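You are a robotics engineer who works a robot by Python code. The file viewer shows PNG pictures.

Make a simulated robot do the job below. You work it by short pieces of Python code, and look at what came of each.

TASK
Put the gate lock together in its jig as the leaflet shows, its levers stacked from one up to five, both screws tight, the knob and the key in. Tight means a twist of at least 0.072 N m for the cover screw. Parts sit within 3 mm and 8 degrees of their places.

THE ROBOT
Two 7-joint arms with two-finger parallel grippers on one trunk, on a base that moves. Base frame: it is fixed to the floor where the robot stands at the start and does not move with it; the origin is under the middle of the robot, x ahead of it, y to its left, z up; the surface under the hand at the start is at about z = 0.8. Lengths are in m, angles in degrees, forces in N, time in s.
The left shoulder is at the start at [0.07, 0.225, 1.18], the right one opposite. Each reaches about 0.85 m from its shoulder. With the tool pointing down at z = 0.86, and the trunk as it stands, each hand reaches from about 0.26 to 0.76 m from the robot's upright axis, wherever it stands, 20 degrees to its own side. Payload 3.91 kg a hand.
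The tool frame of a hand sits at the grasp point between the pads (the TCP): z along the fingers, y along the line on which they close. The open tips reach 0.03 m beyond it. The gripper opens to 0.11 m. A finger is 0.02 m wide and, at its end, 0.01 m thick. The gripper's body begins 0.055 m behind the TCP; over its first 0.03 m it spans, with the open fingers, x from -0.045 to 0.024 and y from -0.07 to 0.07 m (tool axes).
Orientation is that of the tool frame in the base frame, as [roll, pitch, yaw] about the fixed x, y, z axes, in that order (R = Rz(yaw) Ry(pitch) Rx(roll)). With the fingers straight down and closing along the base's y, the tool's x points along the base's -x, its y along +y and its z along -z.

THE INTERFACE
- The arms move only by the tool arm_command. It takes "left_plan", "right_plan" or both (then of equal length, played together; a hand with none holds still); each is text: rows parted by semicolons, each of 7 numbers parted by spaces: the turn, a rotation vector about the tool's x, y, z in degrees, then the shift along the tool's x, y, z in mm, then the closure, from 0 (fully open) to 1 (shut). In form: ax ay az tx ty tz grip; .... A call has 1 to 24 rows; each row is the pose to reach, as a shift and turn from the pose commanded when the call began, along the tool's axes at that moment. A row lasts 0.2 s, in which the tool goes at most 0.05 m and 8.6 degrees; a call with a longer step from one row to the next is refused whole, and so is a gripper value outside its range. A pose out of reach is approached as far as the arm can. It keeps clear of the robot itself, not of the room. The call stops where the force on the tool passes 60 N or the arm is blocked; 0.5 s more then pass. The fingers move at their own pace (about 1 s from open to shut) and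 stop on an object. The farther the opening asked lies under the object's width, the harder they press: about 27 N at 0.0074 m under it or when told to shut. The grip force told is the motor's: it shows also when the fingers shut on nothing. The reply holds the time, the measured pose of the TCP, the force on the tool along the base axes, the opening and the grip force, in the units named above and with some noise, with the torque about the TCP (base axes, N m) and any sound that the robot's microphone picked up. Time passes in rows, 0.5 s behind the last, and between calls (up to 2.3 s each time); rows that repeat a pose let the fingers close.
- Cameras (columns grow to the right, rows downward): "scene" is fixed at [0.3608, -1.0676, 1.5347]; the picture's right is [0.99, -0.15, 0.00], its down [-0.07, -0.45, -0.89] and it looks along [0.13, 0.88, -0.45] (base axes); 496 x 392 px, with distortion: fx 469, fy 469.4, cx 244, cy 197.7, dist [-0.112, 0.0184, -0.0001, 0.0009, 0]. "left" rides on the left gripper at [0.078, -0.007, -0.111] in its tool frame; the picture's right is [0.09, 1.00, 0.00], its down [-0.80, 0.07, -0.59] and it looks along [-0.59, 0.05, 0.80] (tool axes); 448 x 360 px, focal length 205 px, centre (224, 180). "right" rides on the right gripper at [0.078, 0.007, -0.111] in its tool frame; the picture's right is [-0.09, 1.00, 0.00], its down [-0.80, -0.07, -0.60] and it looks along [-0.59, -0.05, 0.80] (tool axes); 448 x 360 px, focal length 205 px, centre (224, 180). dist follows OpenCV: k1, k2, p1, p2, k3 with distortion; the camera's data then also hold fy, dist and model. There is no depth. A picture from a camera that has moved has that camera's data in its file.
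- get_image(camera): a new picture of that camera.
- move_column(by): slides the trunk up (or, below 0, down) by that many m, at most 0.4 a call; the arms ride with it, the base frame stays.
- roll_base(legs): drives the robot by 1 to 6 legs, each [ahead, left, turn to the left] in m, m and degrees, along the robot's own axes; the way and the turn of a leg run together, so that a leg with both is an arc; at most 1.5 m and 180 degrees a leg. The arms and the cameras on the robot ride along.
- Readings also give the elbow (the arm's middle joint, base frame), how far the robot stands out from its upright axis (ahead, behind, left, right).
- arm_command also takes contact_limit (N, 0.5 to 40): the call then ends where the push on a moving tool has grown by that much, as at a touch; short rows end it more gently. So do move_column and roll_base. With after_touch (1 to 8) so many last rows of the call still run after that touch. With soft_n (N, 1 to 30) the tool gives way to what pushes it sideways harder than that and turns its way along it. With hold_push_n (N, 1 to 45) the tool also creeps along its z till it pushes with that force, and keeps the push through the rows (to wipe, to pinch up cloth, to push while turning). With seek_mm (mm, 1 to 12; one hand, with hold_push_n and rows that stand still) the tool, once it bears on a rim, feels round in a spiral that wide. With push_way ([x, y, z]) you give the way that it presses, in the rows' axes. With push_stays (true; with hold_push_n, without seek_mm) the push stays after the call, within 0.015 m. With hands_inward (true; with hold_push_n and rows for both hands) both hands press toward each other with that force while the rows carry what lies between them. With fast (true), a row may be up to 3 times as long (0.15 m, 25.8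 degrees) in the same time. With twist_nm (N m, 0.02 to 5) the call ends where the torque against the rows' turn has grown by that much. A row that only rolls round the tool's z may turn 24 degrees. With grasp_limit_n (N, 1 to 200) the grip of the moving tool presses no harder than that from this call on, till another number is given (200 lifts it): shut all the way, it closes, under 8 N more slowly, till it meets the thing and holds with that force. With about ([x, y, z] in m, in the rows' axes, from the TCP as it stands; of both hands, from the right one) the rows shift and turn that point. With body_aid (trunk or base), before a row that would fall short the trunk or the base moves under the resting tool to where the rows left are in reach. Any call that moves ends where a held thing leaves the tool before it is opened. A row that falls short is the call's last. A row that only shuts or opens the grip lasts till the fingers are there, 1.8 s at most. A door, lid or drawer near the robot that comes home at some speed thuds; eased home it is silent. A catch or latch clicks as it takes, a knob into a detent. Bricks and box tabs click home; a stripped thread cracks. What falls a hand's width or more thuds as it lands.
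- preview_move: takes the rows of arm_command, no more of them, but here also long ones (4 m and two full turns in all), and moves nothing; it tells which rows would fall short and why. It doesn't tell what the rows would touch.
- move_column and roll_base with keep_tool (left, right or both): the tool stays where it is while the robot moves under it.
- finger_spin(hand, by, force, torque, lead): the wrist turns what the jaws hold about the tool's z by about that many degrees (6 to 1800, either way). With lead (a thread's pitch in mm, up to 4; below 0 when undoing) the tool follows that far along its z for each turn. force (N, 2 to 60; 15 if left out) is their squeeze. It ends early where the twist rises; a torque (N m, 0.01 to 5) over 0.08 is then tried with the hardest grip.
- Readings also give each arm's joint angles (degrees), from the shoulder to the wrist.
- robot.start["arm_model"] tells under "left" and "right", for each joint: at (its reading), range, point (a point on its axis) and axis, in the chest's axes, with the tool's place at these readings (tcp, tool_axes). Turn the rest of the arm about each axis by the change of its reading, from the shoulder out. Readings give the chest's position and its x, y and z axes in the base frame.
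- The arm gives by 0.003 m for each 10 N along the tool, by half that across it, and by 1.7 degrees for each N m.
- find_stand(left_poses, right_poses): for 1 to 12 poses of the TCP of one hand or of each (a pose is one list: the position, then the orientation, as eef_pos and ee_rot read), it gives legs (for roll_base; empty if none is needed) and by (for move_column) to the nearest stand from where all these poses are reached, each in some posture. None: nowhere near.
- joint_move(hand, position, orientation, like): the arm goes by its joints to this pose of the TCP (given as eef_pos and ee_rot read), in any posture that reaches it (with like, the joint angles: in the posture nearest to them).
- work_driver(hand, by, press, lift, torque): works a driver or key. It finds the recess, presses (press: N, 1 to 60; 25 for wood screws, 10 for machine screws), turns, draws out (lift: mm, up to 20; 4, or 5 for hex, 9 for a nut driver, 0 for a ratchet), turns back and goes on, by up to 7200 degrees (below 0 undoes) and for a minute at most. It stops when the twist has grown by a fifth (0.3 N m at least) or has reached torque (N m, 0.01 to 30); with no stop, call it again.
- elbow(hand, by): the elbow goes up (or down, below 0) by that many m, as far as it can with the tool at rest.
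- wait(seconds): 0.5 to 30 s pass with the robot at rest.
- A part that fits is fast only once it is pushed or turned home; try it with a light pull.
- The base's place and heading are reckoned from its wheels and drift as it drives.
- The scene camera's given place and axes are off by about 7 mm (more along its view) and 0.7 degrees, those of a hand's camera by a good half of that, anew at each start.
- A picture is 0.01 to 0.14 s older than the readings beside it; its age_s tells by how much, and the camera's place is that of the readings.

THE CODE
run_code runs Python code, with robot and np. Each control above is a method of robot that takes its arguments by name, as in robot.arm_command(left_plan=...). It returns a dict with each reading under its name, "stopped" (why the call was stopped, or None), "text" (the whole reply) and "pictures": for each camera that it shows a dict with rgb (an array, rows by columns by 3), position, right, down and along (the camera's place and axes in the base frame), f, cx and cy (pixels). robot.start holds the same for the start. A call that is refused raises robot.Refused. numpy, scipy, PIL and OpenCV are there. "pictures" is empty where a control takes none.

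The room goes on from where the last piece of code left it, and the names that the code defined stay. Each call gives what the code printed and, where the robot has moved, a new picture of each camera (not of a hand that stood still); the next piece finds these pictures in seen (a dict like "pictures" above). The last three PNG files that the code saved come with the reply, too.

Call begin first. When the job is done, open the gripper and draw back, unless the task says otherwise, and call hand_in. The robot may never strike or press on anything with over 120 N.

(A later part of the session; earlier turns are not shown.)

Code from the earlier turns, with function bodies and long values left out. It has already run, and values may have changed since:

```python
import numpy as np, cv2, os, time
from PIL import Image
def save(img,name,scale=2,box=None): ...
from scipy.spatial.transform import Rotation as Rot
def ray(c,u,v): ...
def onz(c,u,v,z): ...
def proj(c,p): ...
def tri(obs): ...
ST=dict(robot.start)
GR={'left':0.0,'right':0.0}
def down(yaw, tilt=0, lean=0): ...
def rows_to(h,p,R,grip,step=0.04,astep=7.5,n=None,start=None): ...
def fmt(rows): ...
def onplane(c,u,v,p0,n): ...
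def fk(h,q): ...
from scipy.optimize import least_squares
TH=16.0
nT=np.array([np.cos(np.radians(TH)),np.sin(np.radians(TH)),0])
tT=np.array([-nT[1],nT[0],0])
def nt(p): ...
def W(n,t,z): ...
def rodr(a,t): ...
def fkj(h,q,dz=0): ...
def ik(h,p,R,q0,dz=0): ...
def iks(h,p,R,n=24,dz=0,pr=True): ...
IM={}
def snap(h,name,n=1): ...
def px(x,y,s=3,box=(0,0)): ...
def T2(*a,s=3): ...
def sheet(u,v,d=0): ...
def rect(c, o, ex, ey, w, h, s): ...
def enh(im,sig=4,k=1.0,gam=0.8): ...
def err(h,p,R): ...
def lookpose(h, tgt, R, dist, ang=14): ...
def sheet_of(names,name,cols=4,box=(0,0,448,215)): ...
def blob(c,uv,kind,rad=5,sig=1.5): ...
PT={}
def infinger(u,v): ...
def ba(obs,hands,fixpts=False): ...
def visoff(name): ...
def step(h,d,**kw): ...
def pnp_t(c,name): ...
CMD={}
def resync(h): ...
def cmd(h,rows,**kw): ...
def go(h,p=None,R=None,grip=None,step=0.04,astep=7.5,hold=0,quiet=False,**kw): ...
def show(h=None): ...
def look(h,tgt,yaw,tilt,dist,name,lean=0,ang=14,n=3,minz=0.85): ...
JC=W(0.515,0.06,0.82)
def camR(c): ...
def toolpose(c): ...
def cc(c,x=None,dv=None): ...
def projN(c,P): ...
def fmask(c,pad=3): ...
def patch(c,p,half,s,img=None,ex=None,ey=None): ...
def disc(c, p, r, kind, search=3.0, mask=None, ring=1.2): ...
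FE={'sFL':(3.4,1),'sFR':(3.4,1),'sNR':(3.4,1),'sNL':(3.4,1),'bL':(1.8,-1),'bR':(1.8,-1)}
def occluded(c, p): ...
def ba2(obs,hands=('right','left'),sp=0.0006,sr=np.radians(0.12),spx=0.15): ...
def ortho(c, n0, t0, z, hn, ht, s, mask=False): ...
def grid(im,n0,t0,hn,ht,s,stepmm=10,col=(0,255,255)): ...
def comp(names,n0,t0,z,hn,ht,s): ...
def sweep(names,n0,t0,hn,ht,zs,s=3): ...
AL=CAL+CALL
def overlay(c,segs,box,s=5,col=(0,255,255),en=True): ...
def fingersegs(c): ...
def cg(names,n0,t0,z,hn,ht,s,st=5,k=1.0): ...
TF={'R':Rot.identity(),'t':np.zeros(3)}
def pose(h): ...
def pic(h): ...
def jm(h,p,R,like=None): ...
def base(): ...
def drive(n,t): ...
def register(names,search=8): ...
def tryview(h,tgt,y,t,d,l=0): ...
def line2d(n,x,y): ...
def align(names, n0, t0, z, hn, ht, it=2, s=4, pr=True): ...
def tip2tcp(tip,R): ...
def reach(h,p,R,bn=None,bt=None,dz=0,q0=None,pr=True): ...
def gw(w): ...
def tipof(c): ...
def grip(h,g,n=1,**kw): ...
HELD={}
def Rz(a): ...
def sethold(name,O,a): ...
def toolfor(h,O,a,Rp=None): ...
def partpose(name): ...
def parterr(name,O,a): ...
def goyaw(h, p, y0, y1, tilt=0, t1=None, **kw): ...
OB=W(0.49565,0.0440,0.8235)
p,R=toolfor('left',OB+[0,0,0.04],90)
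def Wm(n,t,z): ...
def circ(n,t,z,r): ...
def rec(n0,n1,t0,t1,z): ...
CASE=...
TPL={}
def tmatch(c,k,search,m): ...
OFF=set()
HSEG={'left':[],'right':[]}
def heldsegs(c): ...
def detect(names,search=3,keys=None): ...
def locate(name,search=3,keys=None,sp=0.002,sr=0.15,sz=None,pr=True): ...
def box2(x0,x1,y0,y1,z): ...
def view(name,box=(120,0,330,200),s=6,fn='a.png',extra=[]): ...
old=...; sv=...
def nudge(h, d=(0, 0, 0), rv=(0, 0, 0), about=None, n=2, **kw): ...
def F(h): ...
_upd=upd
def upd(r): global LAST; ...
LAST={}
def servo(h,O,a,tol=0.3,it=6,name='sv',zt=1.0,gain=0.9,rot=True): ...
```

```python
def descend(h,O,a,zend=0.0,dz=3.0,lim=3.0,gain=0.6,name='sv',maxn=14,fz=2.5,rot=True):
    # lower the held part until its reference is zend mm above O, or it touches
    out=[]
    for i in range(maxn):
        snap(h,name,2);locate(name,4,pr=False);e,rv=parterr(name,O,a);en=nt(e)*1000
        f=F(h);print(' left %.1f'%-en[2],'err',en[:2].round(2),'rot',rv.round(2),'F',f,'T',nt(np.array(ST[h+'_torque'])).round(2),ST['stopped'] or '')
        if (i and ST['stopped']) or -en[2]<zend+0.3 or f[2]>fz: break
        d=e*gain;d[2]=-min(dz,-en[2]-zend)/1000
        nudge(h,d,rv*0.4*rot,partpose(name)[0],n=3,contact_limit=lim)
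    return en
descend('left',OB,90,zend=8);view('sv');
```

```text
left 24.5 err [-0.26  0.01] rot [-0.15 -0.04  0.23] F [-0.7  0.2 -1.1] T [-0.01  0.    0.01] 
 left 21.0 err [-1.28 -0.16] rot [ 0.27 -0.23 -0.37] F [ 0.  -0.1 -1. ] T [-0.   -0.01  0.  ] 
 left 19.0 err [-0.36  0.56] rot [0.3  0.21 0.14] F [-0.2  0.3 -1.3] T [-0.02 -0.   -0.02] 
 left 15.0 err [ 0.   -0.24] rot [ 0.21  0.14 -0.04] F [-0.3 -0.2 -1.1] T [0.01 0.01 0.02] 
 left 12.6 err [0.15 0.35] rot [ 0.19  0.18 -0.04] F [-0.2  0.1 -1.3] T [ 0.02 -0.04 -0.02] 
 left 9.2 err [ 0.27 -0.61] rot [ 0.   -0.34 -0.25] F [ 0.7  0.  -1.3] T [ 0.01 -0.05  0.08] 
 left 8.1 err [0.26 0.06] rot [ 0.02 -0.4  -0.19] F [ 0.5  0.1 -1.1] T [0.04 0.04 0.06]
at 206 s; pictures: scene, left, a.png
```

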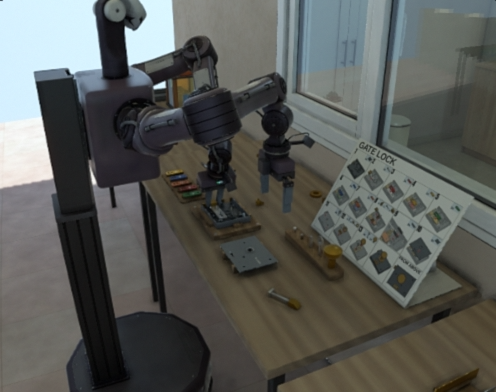

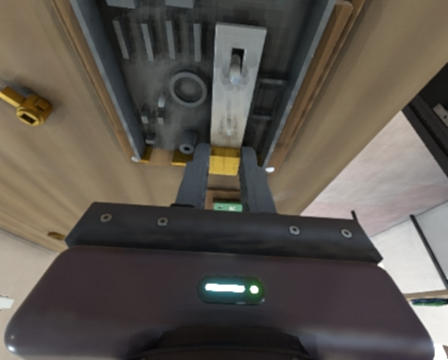

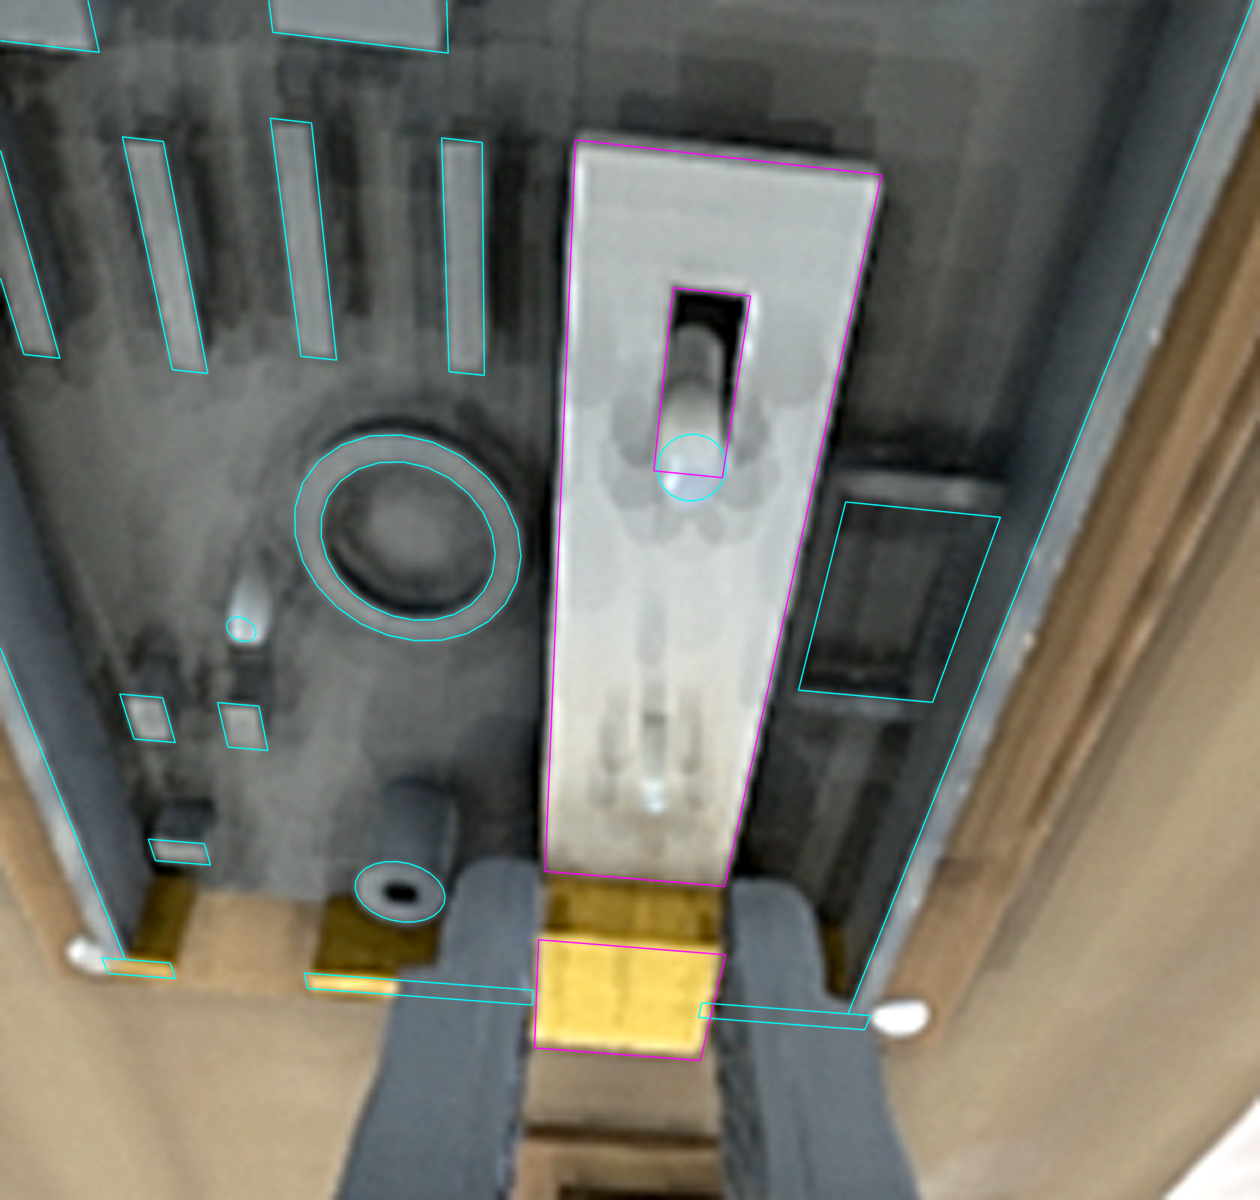

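```python
descend('left',OB,90,zend=-3,dz=2.5,fz=1.0);view('sv');
```

```text
left 8.1 err [0.26 0.05] rot [ 0.02 -0.4  -0.18] F [ 0.5  0.1 -1.1] T [0.04 0.04 0.06] 
 left 5.9 err [-0.06  0.16] rot [ 0.03  0.02 -0.14] F [ 0.   0.  -1.3] T [ 0.04 -0.02 -0.02] 
 left 3.5 err [-0.5   0.17] rot [ 0.03  0.04 -0.16] F [ 0.2  0.  -1.2] T [-0.02 -0.01 -0.01] 
 left 1.1 err [-0.67 -0.38] rot [ 0.05 -0.02 -0.17] F [-0.6  0.2 -1. ] T [0.01 0.04 0.05] 
 left 0.6 err [-0.52  0.55] rot [-0.05  0.01 -0.16] F [ 0.4  0.6 -0.8] T [ 0.01 -0.02 -0.04] stopped in row 2 (left hand): the force on the tool changed by as much as was asked; the commanded pose now lies on the row's line, as far along as the tool got
at 209 s; pictures: scene, left, a.png
```

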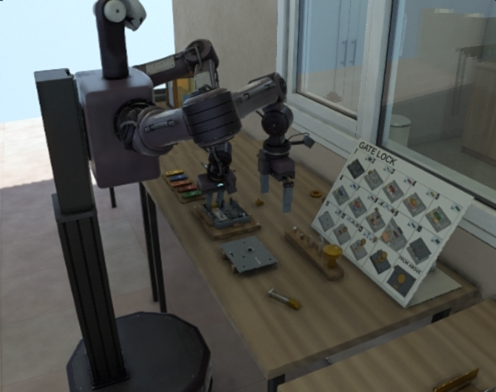

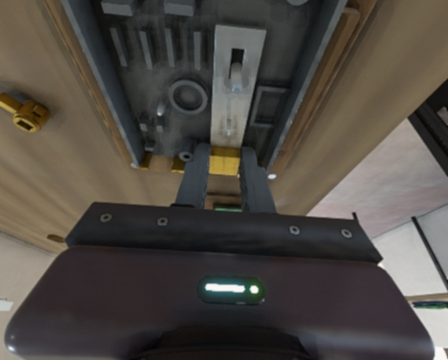

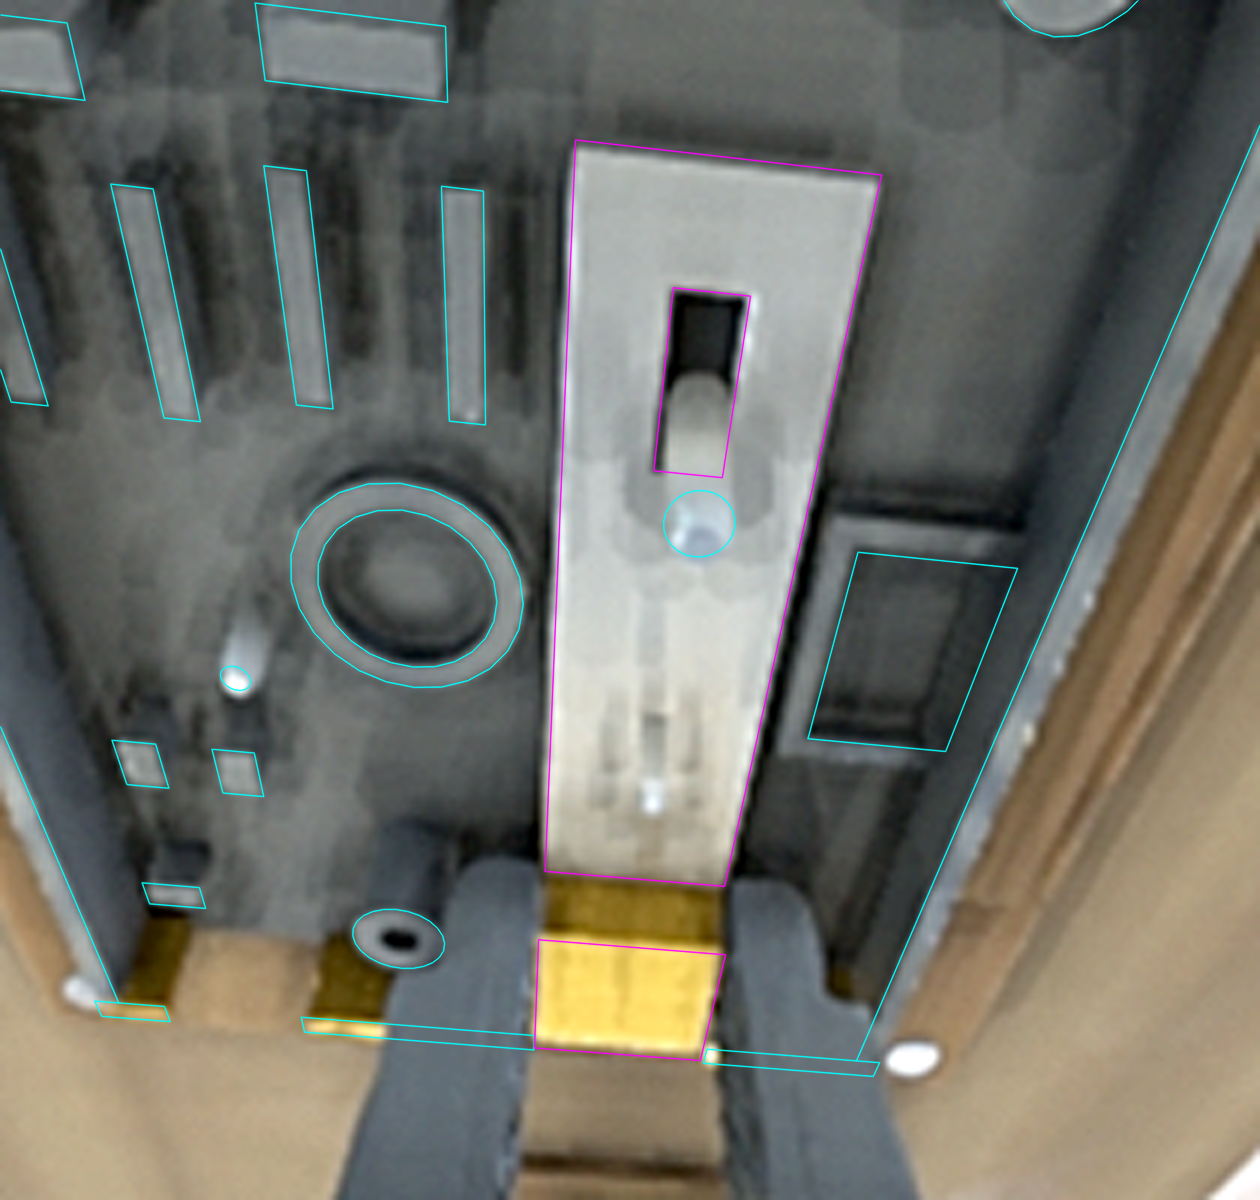

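```python
zs=np.arange(0.798,0.83,0.0005)
print(nt(onz(cc('lev0'),*px(1115,258,4,(60,20)),0.812)))
LV=['cl0','cl1','cl7','cl14','cr0','cr1','cr7']
print(sweep(LV,0.48,0.255,30,13,zs))
zl=sweep(LV,0.48,0.255,30,13,zs)[0]
grid(enh(ortho('lev0',0.48,0.35,zl,42,112,6),5),0.48,0.35,42,112,6,10).save('a.png')
grid(enh(ortho('lev0',0.48,0.285,zl,36,40,14),11),0.48,0.285,36,40,14,5).save('b.png')
```

```text
[0.4905 0.2451 0.812 ]
(np.float64(0.818), np.float32(0.95))
at 209 s; pictures: a.png, b.png
```

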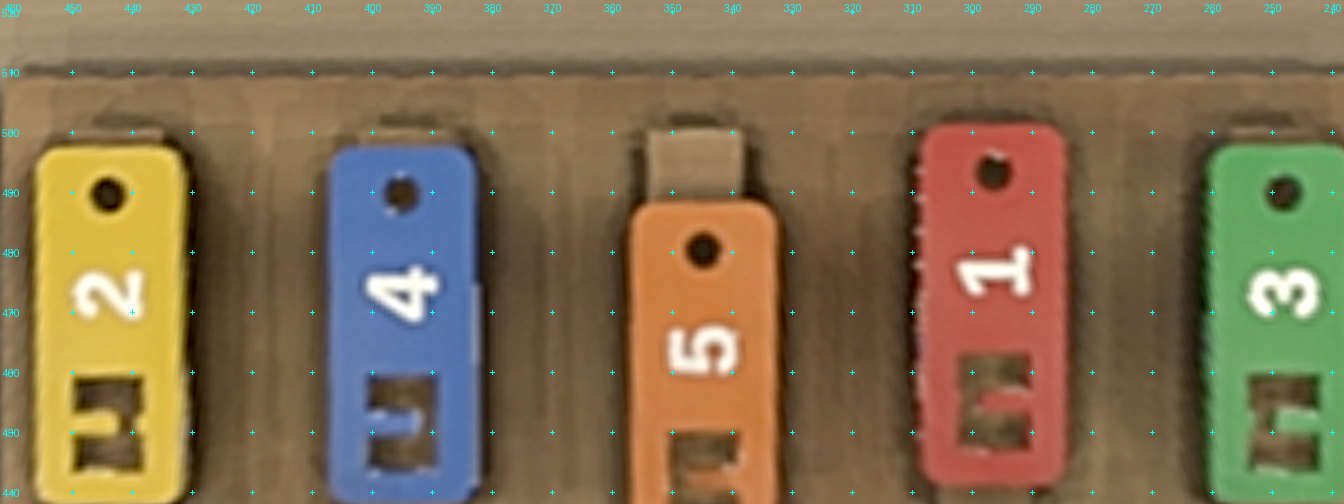

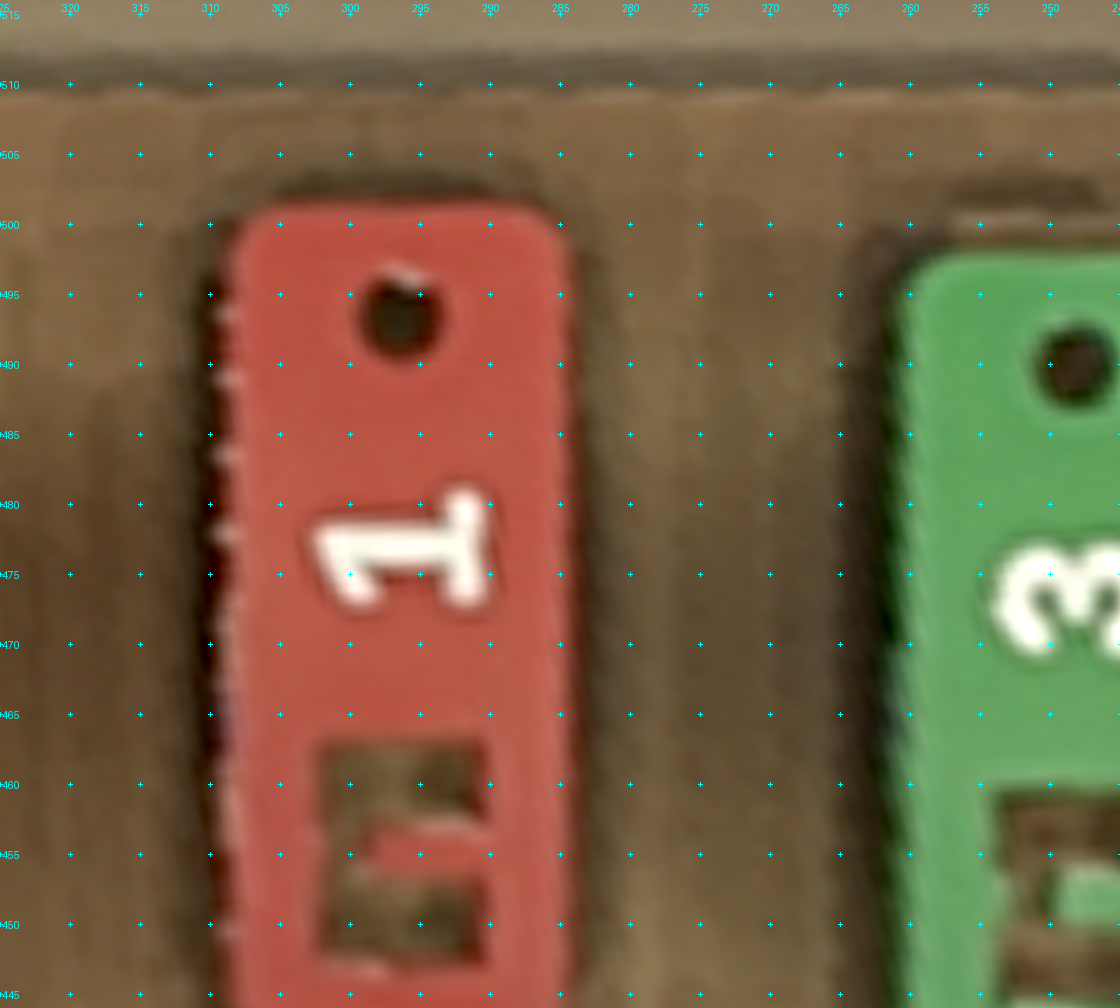

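```python
c=cc('sv');p,R=partpose('sv');print(nt(p))
print('base edge',nt(onz(c,*px(655,708,6,(120,0)),p[2])))
for z in(0.834,0.836,0.838,0.840): print(z,nt(onz(c,*px(653,797,6,(120,0)),z)))
# same spot seen from the side while on the table
for z in(0.8135,0.8155,0.8175,0.8195):
    print(z,[ (nt(onz(cc(n),*uv,z))*1000).round(1)[:2] for n,uv in (('db5',projN(cc('db5'),Wm(874.8,540.8,815))),('pb2',px(265,735,6,(185,10))))])
grid(enh(ortho('sv',0.4957,0.075,p[2],16,45,14),11),0.4957,0.075,16,45,14,5).save('a.png')
```

```text
[0.4962 0.0434 0.8241]
base edge [0.4963 0.0784 0.8241]
0.834 [0.4959 0.0823 0.834 ]
0.836 [0.496  0.0804 0.836 ]
0.838 [0.4962 0.0785 0.838 ]
0.84 [0.4963 0.0766 0.84  ]
0.8135 [array([875.4, 540.8]), array([877.1, 540.4])]
0.8155 [array([874.6, 540.8]), array([875.2, 540.5])]
0.8175 [array([873.9, 540.7]), array([873.4, 540.6])]
0.8195 [array([873.1, 540.7]), array([871.5, 540.8])]
at 209 s; pictures: a.png
```

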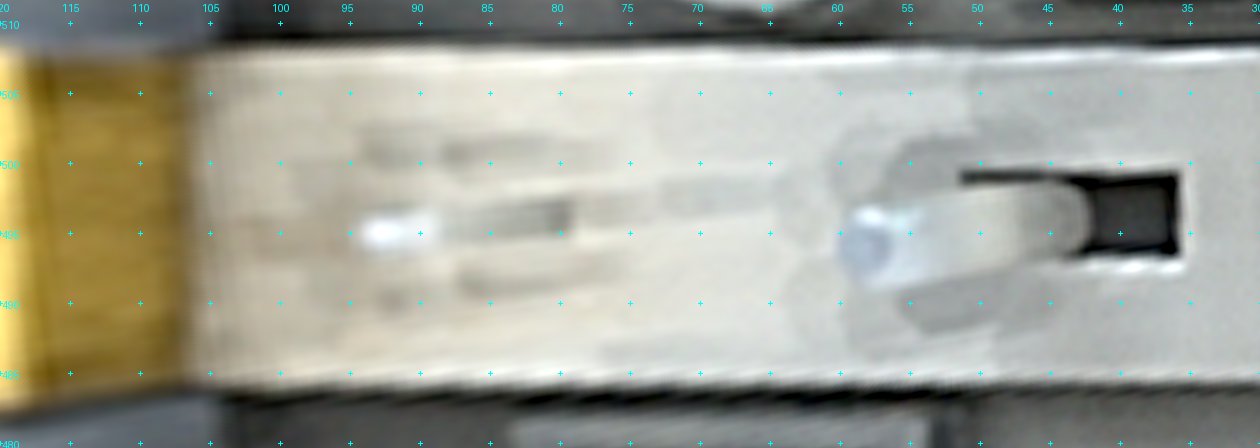

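```python
grip('left',gw(0.0275),2);HSEG['left']=[]
go('left',CMD['left'][0]+[0,0,0.04],step=0.01,contact_limit=5)
go('left',W(0.49,0.08,0.93),down(150,0),grip=gw(0.07),quiet=True)
look('left',JC,196,-14,0.2,'i0');locate('i0')
def oview(name,z,fn='a.png',n0=0.513,t0=0.063,hn=58,ht=75,s=8,extra=[],st=10):
    c=cc(name);im=enh(ortho(c,n0,t0,z,hn,ht,s),0.8*s,0.8);im=np.array(grid(im,n0,t0,hn,ht,s,st))
    for sg in extra:
        q=np.array([nt(onz(c,*uv,z)) for uv in projN(c,np.array(sg))])
        xy=np.stack([((t0-q[:,1])*1000+ht)*s,((n0-q[:,0])*1000+hn)*s],1)
        cv2.polylines(im,[(xy*16).astype(np.int32)],False,(255,0,255),1,cv2.LINE_AA,4)
    if fn: Image.fromarray(im).save(fn)
    return im
oview('i0',0.824);
```

```text
left nt [0.4957 0.1064 0.8539] yaw 106.1 z [-0.001  0.345 -0.938] F [ 0.   0.1 -0.8] T [0.0, -0.01, 0.02] w 0.0272 gf 0.2 q [ 112  -19 -117  101  -71   24  -66] | stop None
left nt [0.4968 0.1069 0.8945] yaw 106.1 z [-0.001  0.345 -0.938] F [-0.6 -0.   0.1] T [0.03, -0.03, 0.01] w 0.0272 gf 0.0 q [ 118  -17 -114  104  -72   28  -67] | stop None
locate sFR:0.1 sNL:0.3 bL:0.3 ring:0.2 pocket:0.1 ribA:0.3 ribB:0.2 stop1:0.2 stop2:0.3 g1:0.3 g0:0.4 dv [-0.3 -1.1  1. ] [-0.04 -0.08 -0.03]
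at 216 s; pictures: scene, left, a.png
```

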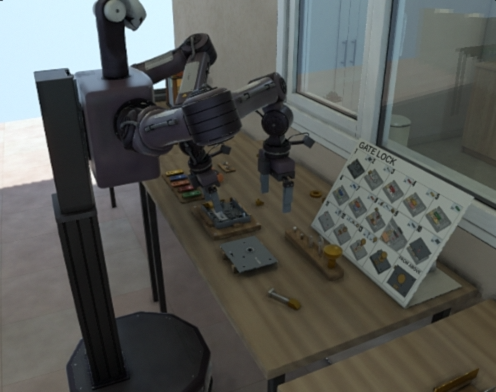

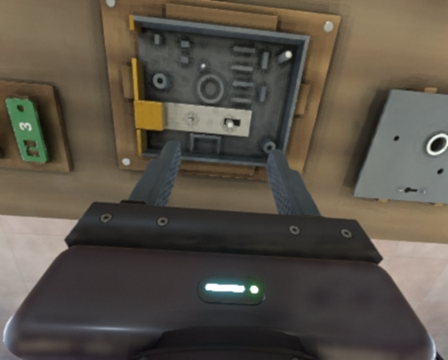

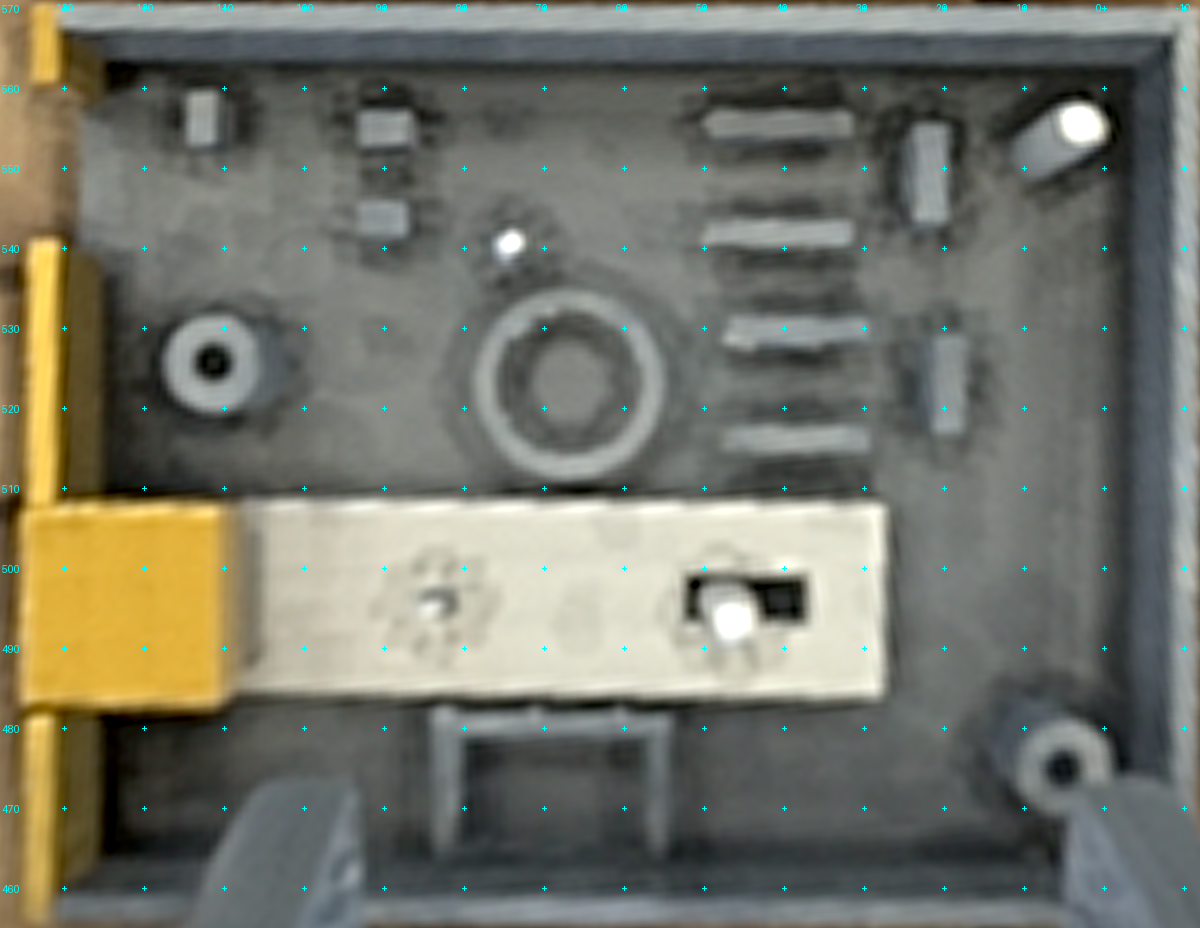

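```python
V=['i0']
for i,v in enumerate([(150,-5,0.21),(106,0,0.21),(196,8,0.22),(240,-5,0.21),(280,5,0.21)]):
    look('left',W(0.503,0.07,0.824),*v,'i%d'%(i+1));locate('i%d'%(i+1));V.append('i%d'%(i+1))
zs=np.arange(0.815,0.845,0.0005)
print('tail end',sweep(V,0.4957,0.031,14,7,zs),'head',sweep(V,0.4957,0.119,14,14,zs),'stump',sweep(V,0.4957,0.082,4,4,zs))
zt=sweep(V,0.4957,0.031,14,7,zs)[0]
Image.fromarray(np.vstack([cg(V,0.4957,0.08,zt,16,58,11),cg(V,0.4957,0.08,0.835,16,58,11)])).save('a.png')
```

```text
locate sFL:0.4 sNR:0.1 sNL:0.2 bL:0.2 bR:0.1 ring:0.5 pocket:0.2 ribA:0.7 ribB:0.0 stop2:0.5 g1:0.2 g0:0.4 dv [-0.6  0.1  0.3] [ 0.03 -0.05 -0.09]
locate bL:0.1 bR:0.3 ring:0.0 pocket:0.3 ribA:0.4 ribB:0.6 stop1:0.5 stop2:0.6 g1:0.2 dv [-1.3 -1.1  1. ] [-0.02 -0.01  0.18]
locate sFR:0.2 sNR:0.1 sNL:0.3 bL:0.2 bR:0.2 ring:0.1 ribA:0.5 ribB:0.2 stop1:0.2 stop2:0.1 g1:0.6 g0:0.3 dv [-0.6 -0.2 -0.4] [ 0.03 -0.07  0.07]
locate sFR:0.1 sNR:0.3 sNL:0.4 bL:0.5 bR:0.1 ring:0.5 pocket:0.4 ribA:0.1 ribB:0.4 stop1:0.2 stop2:0.1 g1:0.3 dv [-0.4 -0.5  0.6] [ 0.02 -0.06  0.04]
locate bL:0.1 bR:0.1 ring:0.2 pocket:0.2 ribA:0.1 ribB:0.3 stop1:0.2 stop2:0.1 g1:0.1 g0:0.2 dv [-0.  -0.8 -0.3] [ 0.01 -0.01  0.08]
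tail end (np.float64(0.823), np.float32(0.95)) head (np.float64(0.834), np.float32(0.92)) stump (np.float64(0.8355), np.float32(0.54))
at 226 s; pictures: scene, left, a.png
```

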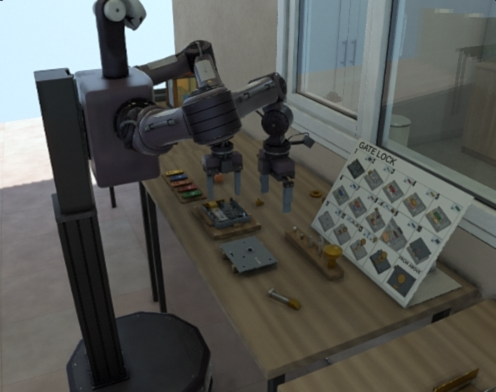

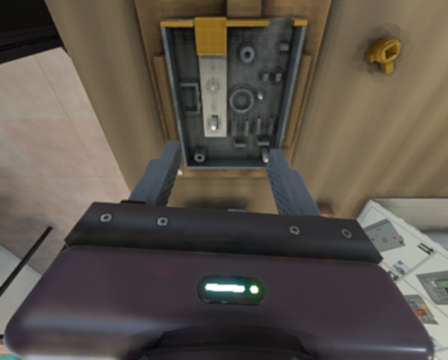

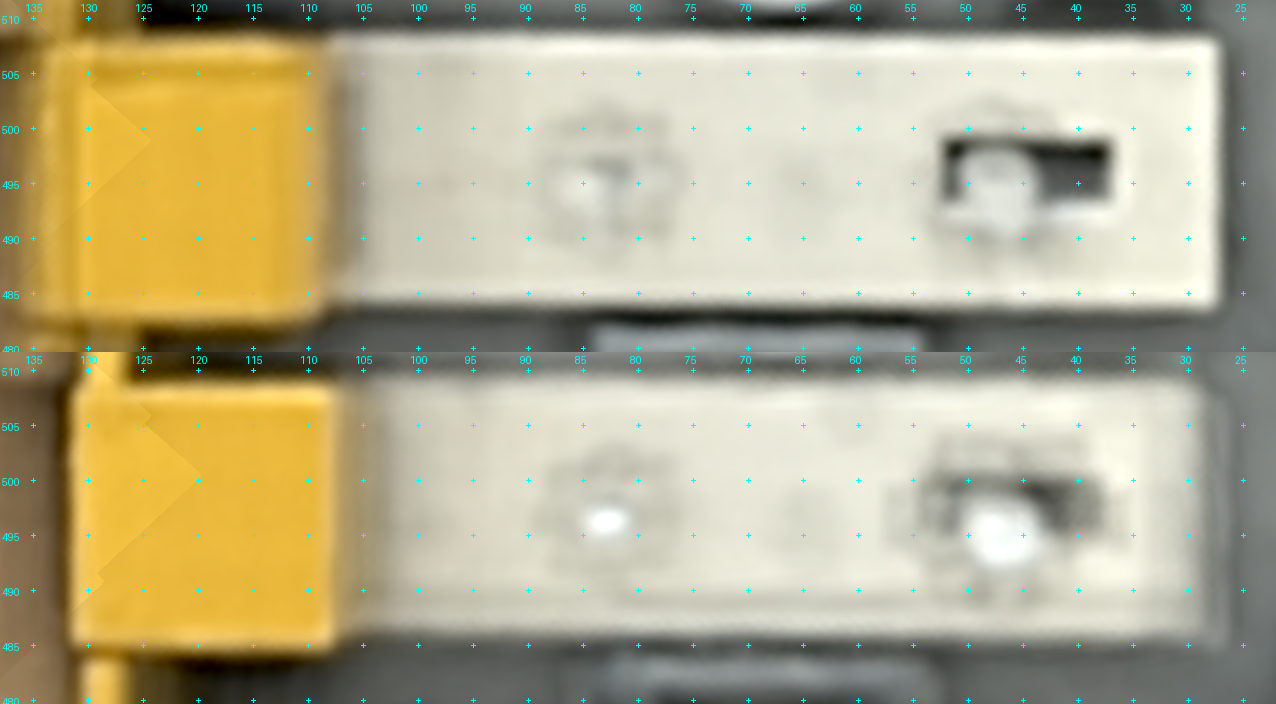

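```python
goyaw('left',W(0.4957,0.15,0.90),280,106,0,grip=1.0)
HELD['left']=(np.array([0,0,0.03]),down(106).inv()*Rz(90));HSEG['left']=[]
servo('left',Wm(495.8,146,850),90,tol=0.6,it=3)
descend('left',Wm(495.8,146,827),90,dz=8,zend=0);
for i in range(8):
    r=nudge('left',Wm(0,-1.2,0),n=3,contact_limit=3)
    snap('left','sv',2);locate('sv',pr=False);p,R=partpose('sv');print((nt(p)*1000).round(1),F('left'),r['stopped'] is not None)
    if r['stopped'] or F('left')[1]>2 or nt(p)[1]<0.1395: break
nudge('left',Wm(0,4,0));go('left',CMD['left'][0]+[0,0,0.03],quiet=True,hold=1)
snap('left','i6',3);locate('i6');oview('i6',0.834);
```

```text
locate sFL:0.2 sNL:0.1 bL:0.2 ring:0.3 g1:0.2 g0:0.2 dv [-0.1 -1.3 -0.2] [-0.02 -0.05 -0.01]
 err [ -1.14  -1.89 -20.9 ] rot [0.08 0.02 0.07] F [-0.1 -0.5  0.7]
 err [ 0.69 -0.95 -0.44] rot [0.08 0.05 0.1 ] F [ 1.1  0.1 -0.1]
 err [ 0.64 -0.39 -0.66] rot [ 0.14  0.05 -0.03] F [0.  0.4 0.1]
 left 23.7 err [ 0.63 -0.38] rot [ 0.14  0.05 -0.04] F [0.  0.4 0.1] T [ 0.03 -0.01  0.03] 
 left 15.3 err [-0.63  0.61] rot [0.11 0.02 0.07] F [0.2 0.2 0.1] T [ 0.01 -0.02  0.02] 
 left 7.1 err [-0.02  0.8 ] rot [0.08 0.07 0.12] F [-0.7  0.3 -0.1] T [-0.03  0.02 -0.01] 
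 left 0.8 err [-0.45  0.42] rot [-0.42  0.03  0.06] F [ 0.3 -0.   0. ] T [ 0.01 -0.    0.  ] 
 left -0.4 err [ 0.62 -0.75] rot [ 0.05 -0.12 -0.02] F [-0.   0.3  0.2] T [-0.02 -0.02 -0.02] 
[495.6 145.  826.5] [ 0.  -0.3  0.1] False
[495.2 144.6 827. ] [-0.5  0.2 -0.4] False
[495.8 143.  827.4] [0.2 0.  0.2] False
[495.2 141.7 827.7] [0.  0.5 0.3] False
[495.6 140.2 827.8] [-0.1  0.4  0.3] False
[495.8 139.7 827.2] [0.2 1.5 0.1] False
[495.7 139.7 827.2] [-0.3  1.1  0.1] False
[495.7 139.6 827. ] [-0.6  0.7  0.3] True
locate sFL:0.4 sNL:0.3 bL:0.3 ring:0.0 g1:0.3 g0:0.5 dv [ 0.4 -1.1  0.9] [-0.04 -0.06  0.01]
at 245 s; pictures: scene, left, a.png
```

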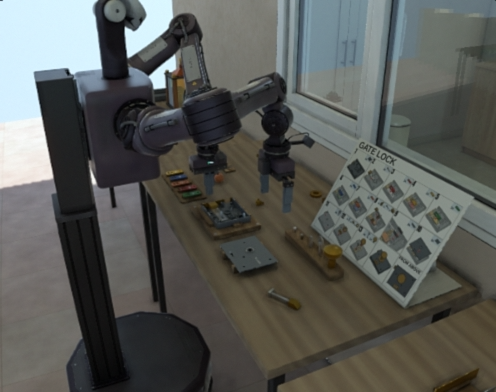

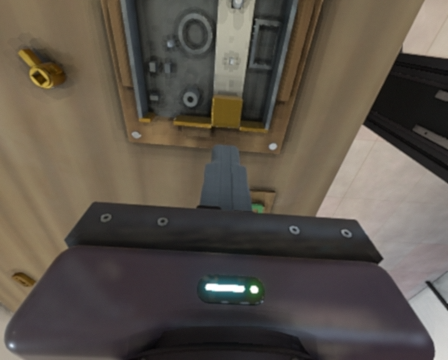

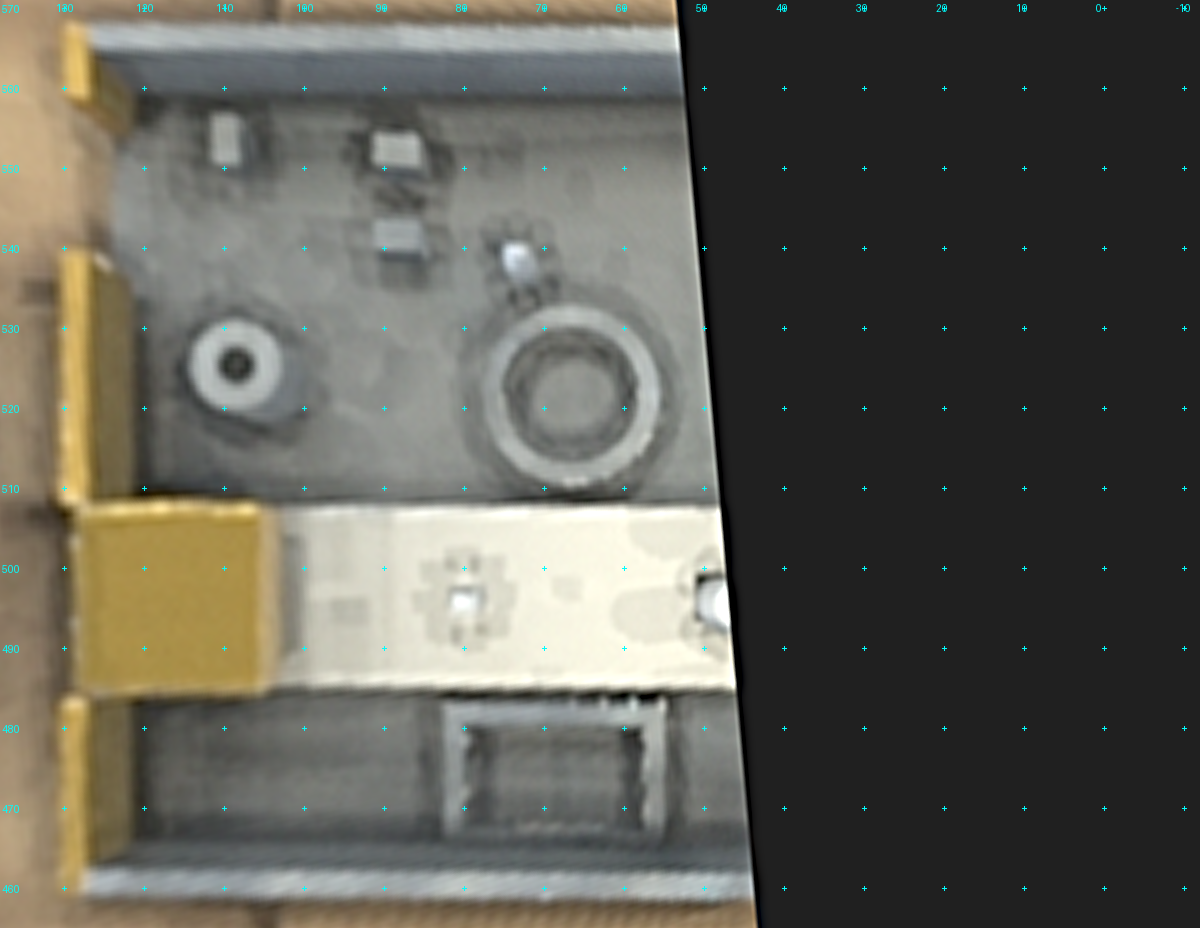

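```python
for bn,bt in[(0.19,0.15),(0.11,0.08),(0.08,0.05),(0.06,0.1)]:
    print(bn,bt)
    for t in(0.25,0.445):
        for z in(0.845,0.90): reach('left',W(0.47,t,z),down(196),bn,bt)
    reach('left',W(0.4957,0.07,0.855),down(106),bn,bt);reach('left',W(0.4957,0.07,0.91),down(106),bn,bt)
```

```text
0.19 0.15
   left err 0 margin 8 [ 102.   31. -117.  136.  -68.   -7.   11.]
   left err 0 margin 3 [ 114.   32. -114.  141.  -68.    5.   15.]
   left err 0 margin 4 [ 77.  87. -93. 139. -80. -12. -39.]
   left err 25 margin 0 [ 118.   88. -120.  143.  -84.   -1.  -35.]
   left err 0 margin 18 [ 105.   -5. -111.  108.  -64.    8.  -68.]
   left err 0 margin 20 [ 116.   -3. -108.  112.  -62.   17.  -64.]
0.11 0.08
   left err 0 margin 13 [ 101.   48. -116.  126.  -71.   -4.  -14.]
   left err 0 margin 12 [ 114.   48. -118.  130.  -72.    6.  -11.]
   left err 0 margin 5 [  88.   84. -100.  118.  -79.   -6.  -56.]
   left err 10 margin 0 [ 125.   84. -128.  121.  -84.    1.  -53.]
   left err 0 margin 19 [ 105.   10. -115.  106.  -65.    8.  -85.]
   left err 0 margin 20 [ 114.   11. -114.  109.  -64.   16.  -82.]
0.08 0.05
   left err 0 margin 12 [ 101.   52. -116.  120.  -72.   -2.  -23.]
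   left err 0 margin 10 [ 114.   52. -119.  124.  -74.    7.  -20.]
   left err 0 margin 5 [  92.   82. -104.  109.  -79.   -4.  -62.]
   left err 3 margin 0 [ 121.   82. -125.  112.  -84.    3.  -60.]
   left err 0 margin 18 [ 104.   15. -115.  104.  -66.    8.  -92.]
   left err 0 margin 19 [ 114.   15. -115.  107.  -65.   16.  -89.]
0.06 0.1
   left err 0 margin 14 [ 101.   40. -116.  115.  -70.    0.  -17.]
   left err 0 margin 13 [ 113.   40. -118.  118.  -71.    9.  -14.]
   left err 0 margin 8 [  98.   73. -111.  110.  -76.   -2.  -53.]
   left err 0 margin 2 [ 115.   73. -120.  113.  -82.    4.  -51.]
   left err 0 margin 18 [ 103.    5. -115.   93.  -66.   12.  -92.]
   left err 0 margin 19 [ 113.    6. -115.   96.  -65.   20.  -90.]
at 245 s; pictures: none, as the robot has not moved
```

```python
HELD.pop('left',None)
go('left',W(0.55,0.13,0.93),down(150),grip=gw(0.06),quiet=True)
drive(0.085,0.11)
r=upd(robot.move_column(by=0.04));resync('left');resync('right');print(ST['chest position'])
def register(names,search=8):
    a=[];b=[];rz=[]
    for n in names:
        c=locate(n,search,sp=0.01,sr=1.0,sz=0.001)
        a.append(IM[n]['fp']);b.append(c['P']);rz.append(IM[n]['dv'][5])
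    R=Rot.from_rotvec([0,0,np.mean(rz)]);t=np.mean(b,0)-R.apply(np.mean(a,0));t[2]=0
    TF['t']=R.apply(TF['t'])+t;TF['R']=R*TF['R']
    for h in CMD: CMD[h]=(R.apply(CMD[h][0])+t,R*CMD[h][1])
    print('registered: shift',(nt(np.mean(b,0)-np.mean(a,0))*1000).round(1),'turn %.2f'%np.degrees(np.mean(rz)))
for i,(y,t,d) in enumerate([(150,-8,0.22),(176,-14,0.23),(196,-10,0.22)]): look('left',JC,y,t,d,'g%d'%i)
register(['g0','g1','g2'])
LV=[]
for i,(tt,y,t,d) in enumerate([(0.28,196,-14,0.2),(0.30,150,0,0.21),(0.33,240,0,0.21),(0.35,196,8,0.22),(0.35,196,-30,0.22)]):
    look('left',W(0.468,tt,0.818),y,t,d,'lv%d'%i,minz=0.84);LV.append('lv%d'%i)
zs=np.arange(0.800,0.826,0.0005)
print([sweep(LV,0.478,t,22,13,zs) for t in(0.2964,0.345)])
```

```text
base [ 0.088   0.1044 -0.3912] None
[0.0596, 0.1262, 1.21]
locate sFL:1.0 sNR:0.4 bL:0.2 bR:0.2 ring:0.4 pocket:0.1 ribA:0.2 ribB:0.4 stop1:0.1 stop2:0.8 g1:0.2 g0:0.2 dv [ 1.4 -0.3  0.2] [-0.05 -0.02 -0.02]
locate sFL:0.6 sNR:0.1 bL:0.4 bR:0.1 ring:0.3 ribA:0.1 ribB:0.3 stop1:0.3 stop2:0.2 g1:0.3 g0:0.5 dv [ 0.8 -1.3 -0.2] [-0.02 -0.02 -0.1 ]
locate sFL:0.7 sFR:0.2 sNL:0.3 bL:0.3 ring:0.6 ribA:0.3 ribB:0.3 stop1:0.2 stop2:0.4 g1:0.2 g0:0.7 dv [ 1.5 -0.3  0.4] [-0.06 -0.1   0.03]
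registered: shift [ 1.2 -0.7  0.1] turn -0.03
short lv0 0.006293407365135547
left nt [0.422  0.2674 0.8918] yaw 196.2 z [ 0.245 -0.001 -0.969] F [-0.4  0.6 -0.9] T [-0.02, -0.03, 0.01] w 0.06 gf 0.1 q [ 109   45 -126  140  -65  -22    0] | stop None
short lv4 0.023544417036696734
left nt [0.417  0.3425 0.9036] yaw 196.1 z [ 0.282  0.002 -0.959] F [ 0.2 -0.3  0.2] T [0.0, -0.02, 0.02] w 0.06 gf 0.0 q [  96   74 -111  144  -73  -27  -24] | stop None
[(np.float64(0.8175), np.float32(0.9)), (np.float64(0.815), np.float32(0.92))]
at 264 s; pictures: scene, right, left
```

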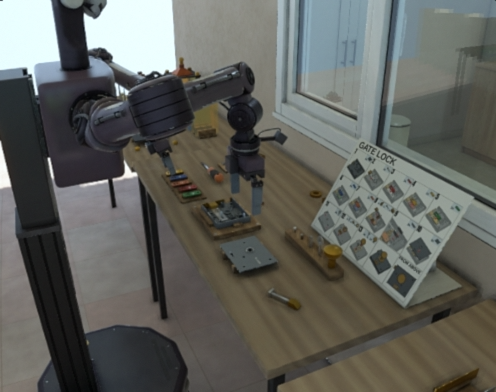

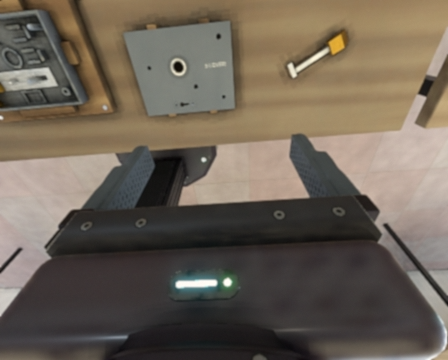

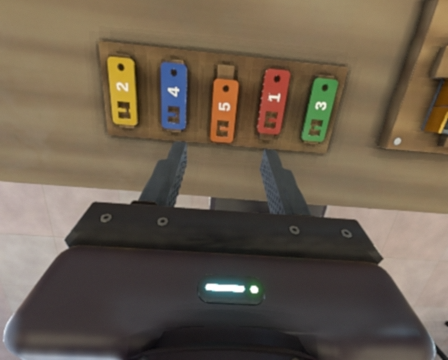

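```python
CK=['bL','bR']+list(TPL)
def screwshift(names):
    d=[]
    for n in names:
        c=locate(n,3,keys=CK,pr=False)
        for _,k,uv in detect([n],3,['sFL','sFR','sNR','sNL']): d.append(nt(onz(c,*uv,PT[k][2])-PT[k])[:2]*1000);print(n,k,d[-1].round(2))
    return np.mean(d,0)
print(screwshift(['g0','g1','g2']))
LK={'h3':(490,248.5),'h1':(493.4,296.4),'h5':(480.5,344.8),'h4':(490,395),'h2':(489.5,444)}
for k,(a,b) in LK.items(): PT[k]=Wm(a,b,818)
def detholes(names,keys,search=3,r=3.1):
    obs=[]
    for n in names:
        c=cc(n);m=fmask(c,1)
        for k in keys:
            b=disc(c,PT[k],r,-1,search,m,ring=1.5)
            if b is not None and b[1]>12: obs.append((n,k,b[0]))
    return obs
for s_ in(4,2):
    obs=detholes(LV+['lev0'],LK,s_);r=ba2(obs,hands=())
for k in LK: print(k,nt(PT[k])*1000)
zl=np.mean([PT[k][2] for k in LK])
Image.fromarray(cg(LV,0.467,0.346,zl,40,115,6,10)).save('a.png')
print('board',sweep(LV,0.507,0.35,5,40,np.arange(0.798,0.82,0.0005)),'rail',sweep(LV,0.497,0.345,5,10,np.arange(0.798,0.82,0.0005)))
```

```text
g0 sFL [-0.74  0.94]
g0 sNR [-0.16  0.49]
g1 sFL [-0.85  0.67]
g1 sNR [0.11 0.02]
g2 sFL [-0.73  0.65]
g2 sFR [-0.38  0.32]
g2 sNL [-0.47  0.59]
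[-0.4607  0.5237]
n 29 median px 0.081 max 0.16 dv sd [0.26 0.45 0.46] [0.076 0.016 0.074]
n 29 median px 0.083 max 0.15 dv sd [0.26 0.45 0.45] [0.076 0.016 0.074]
h3 [489.5305 247.5151 817.3423]
h1 [493.0289 295.8313 816.6291]
h5 [480.2075 344.6194 816.5448]
h4 [489.6864 395.1875 816.6675]
h2 [489.8199 444.6779 816.3725]
board (np.float64(0.8075), np.float32(0.86)) rail (np.float64(0.814), np.float32(0.96))
at 264 s; pictures: a.png
```

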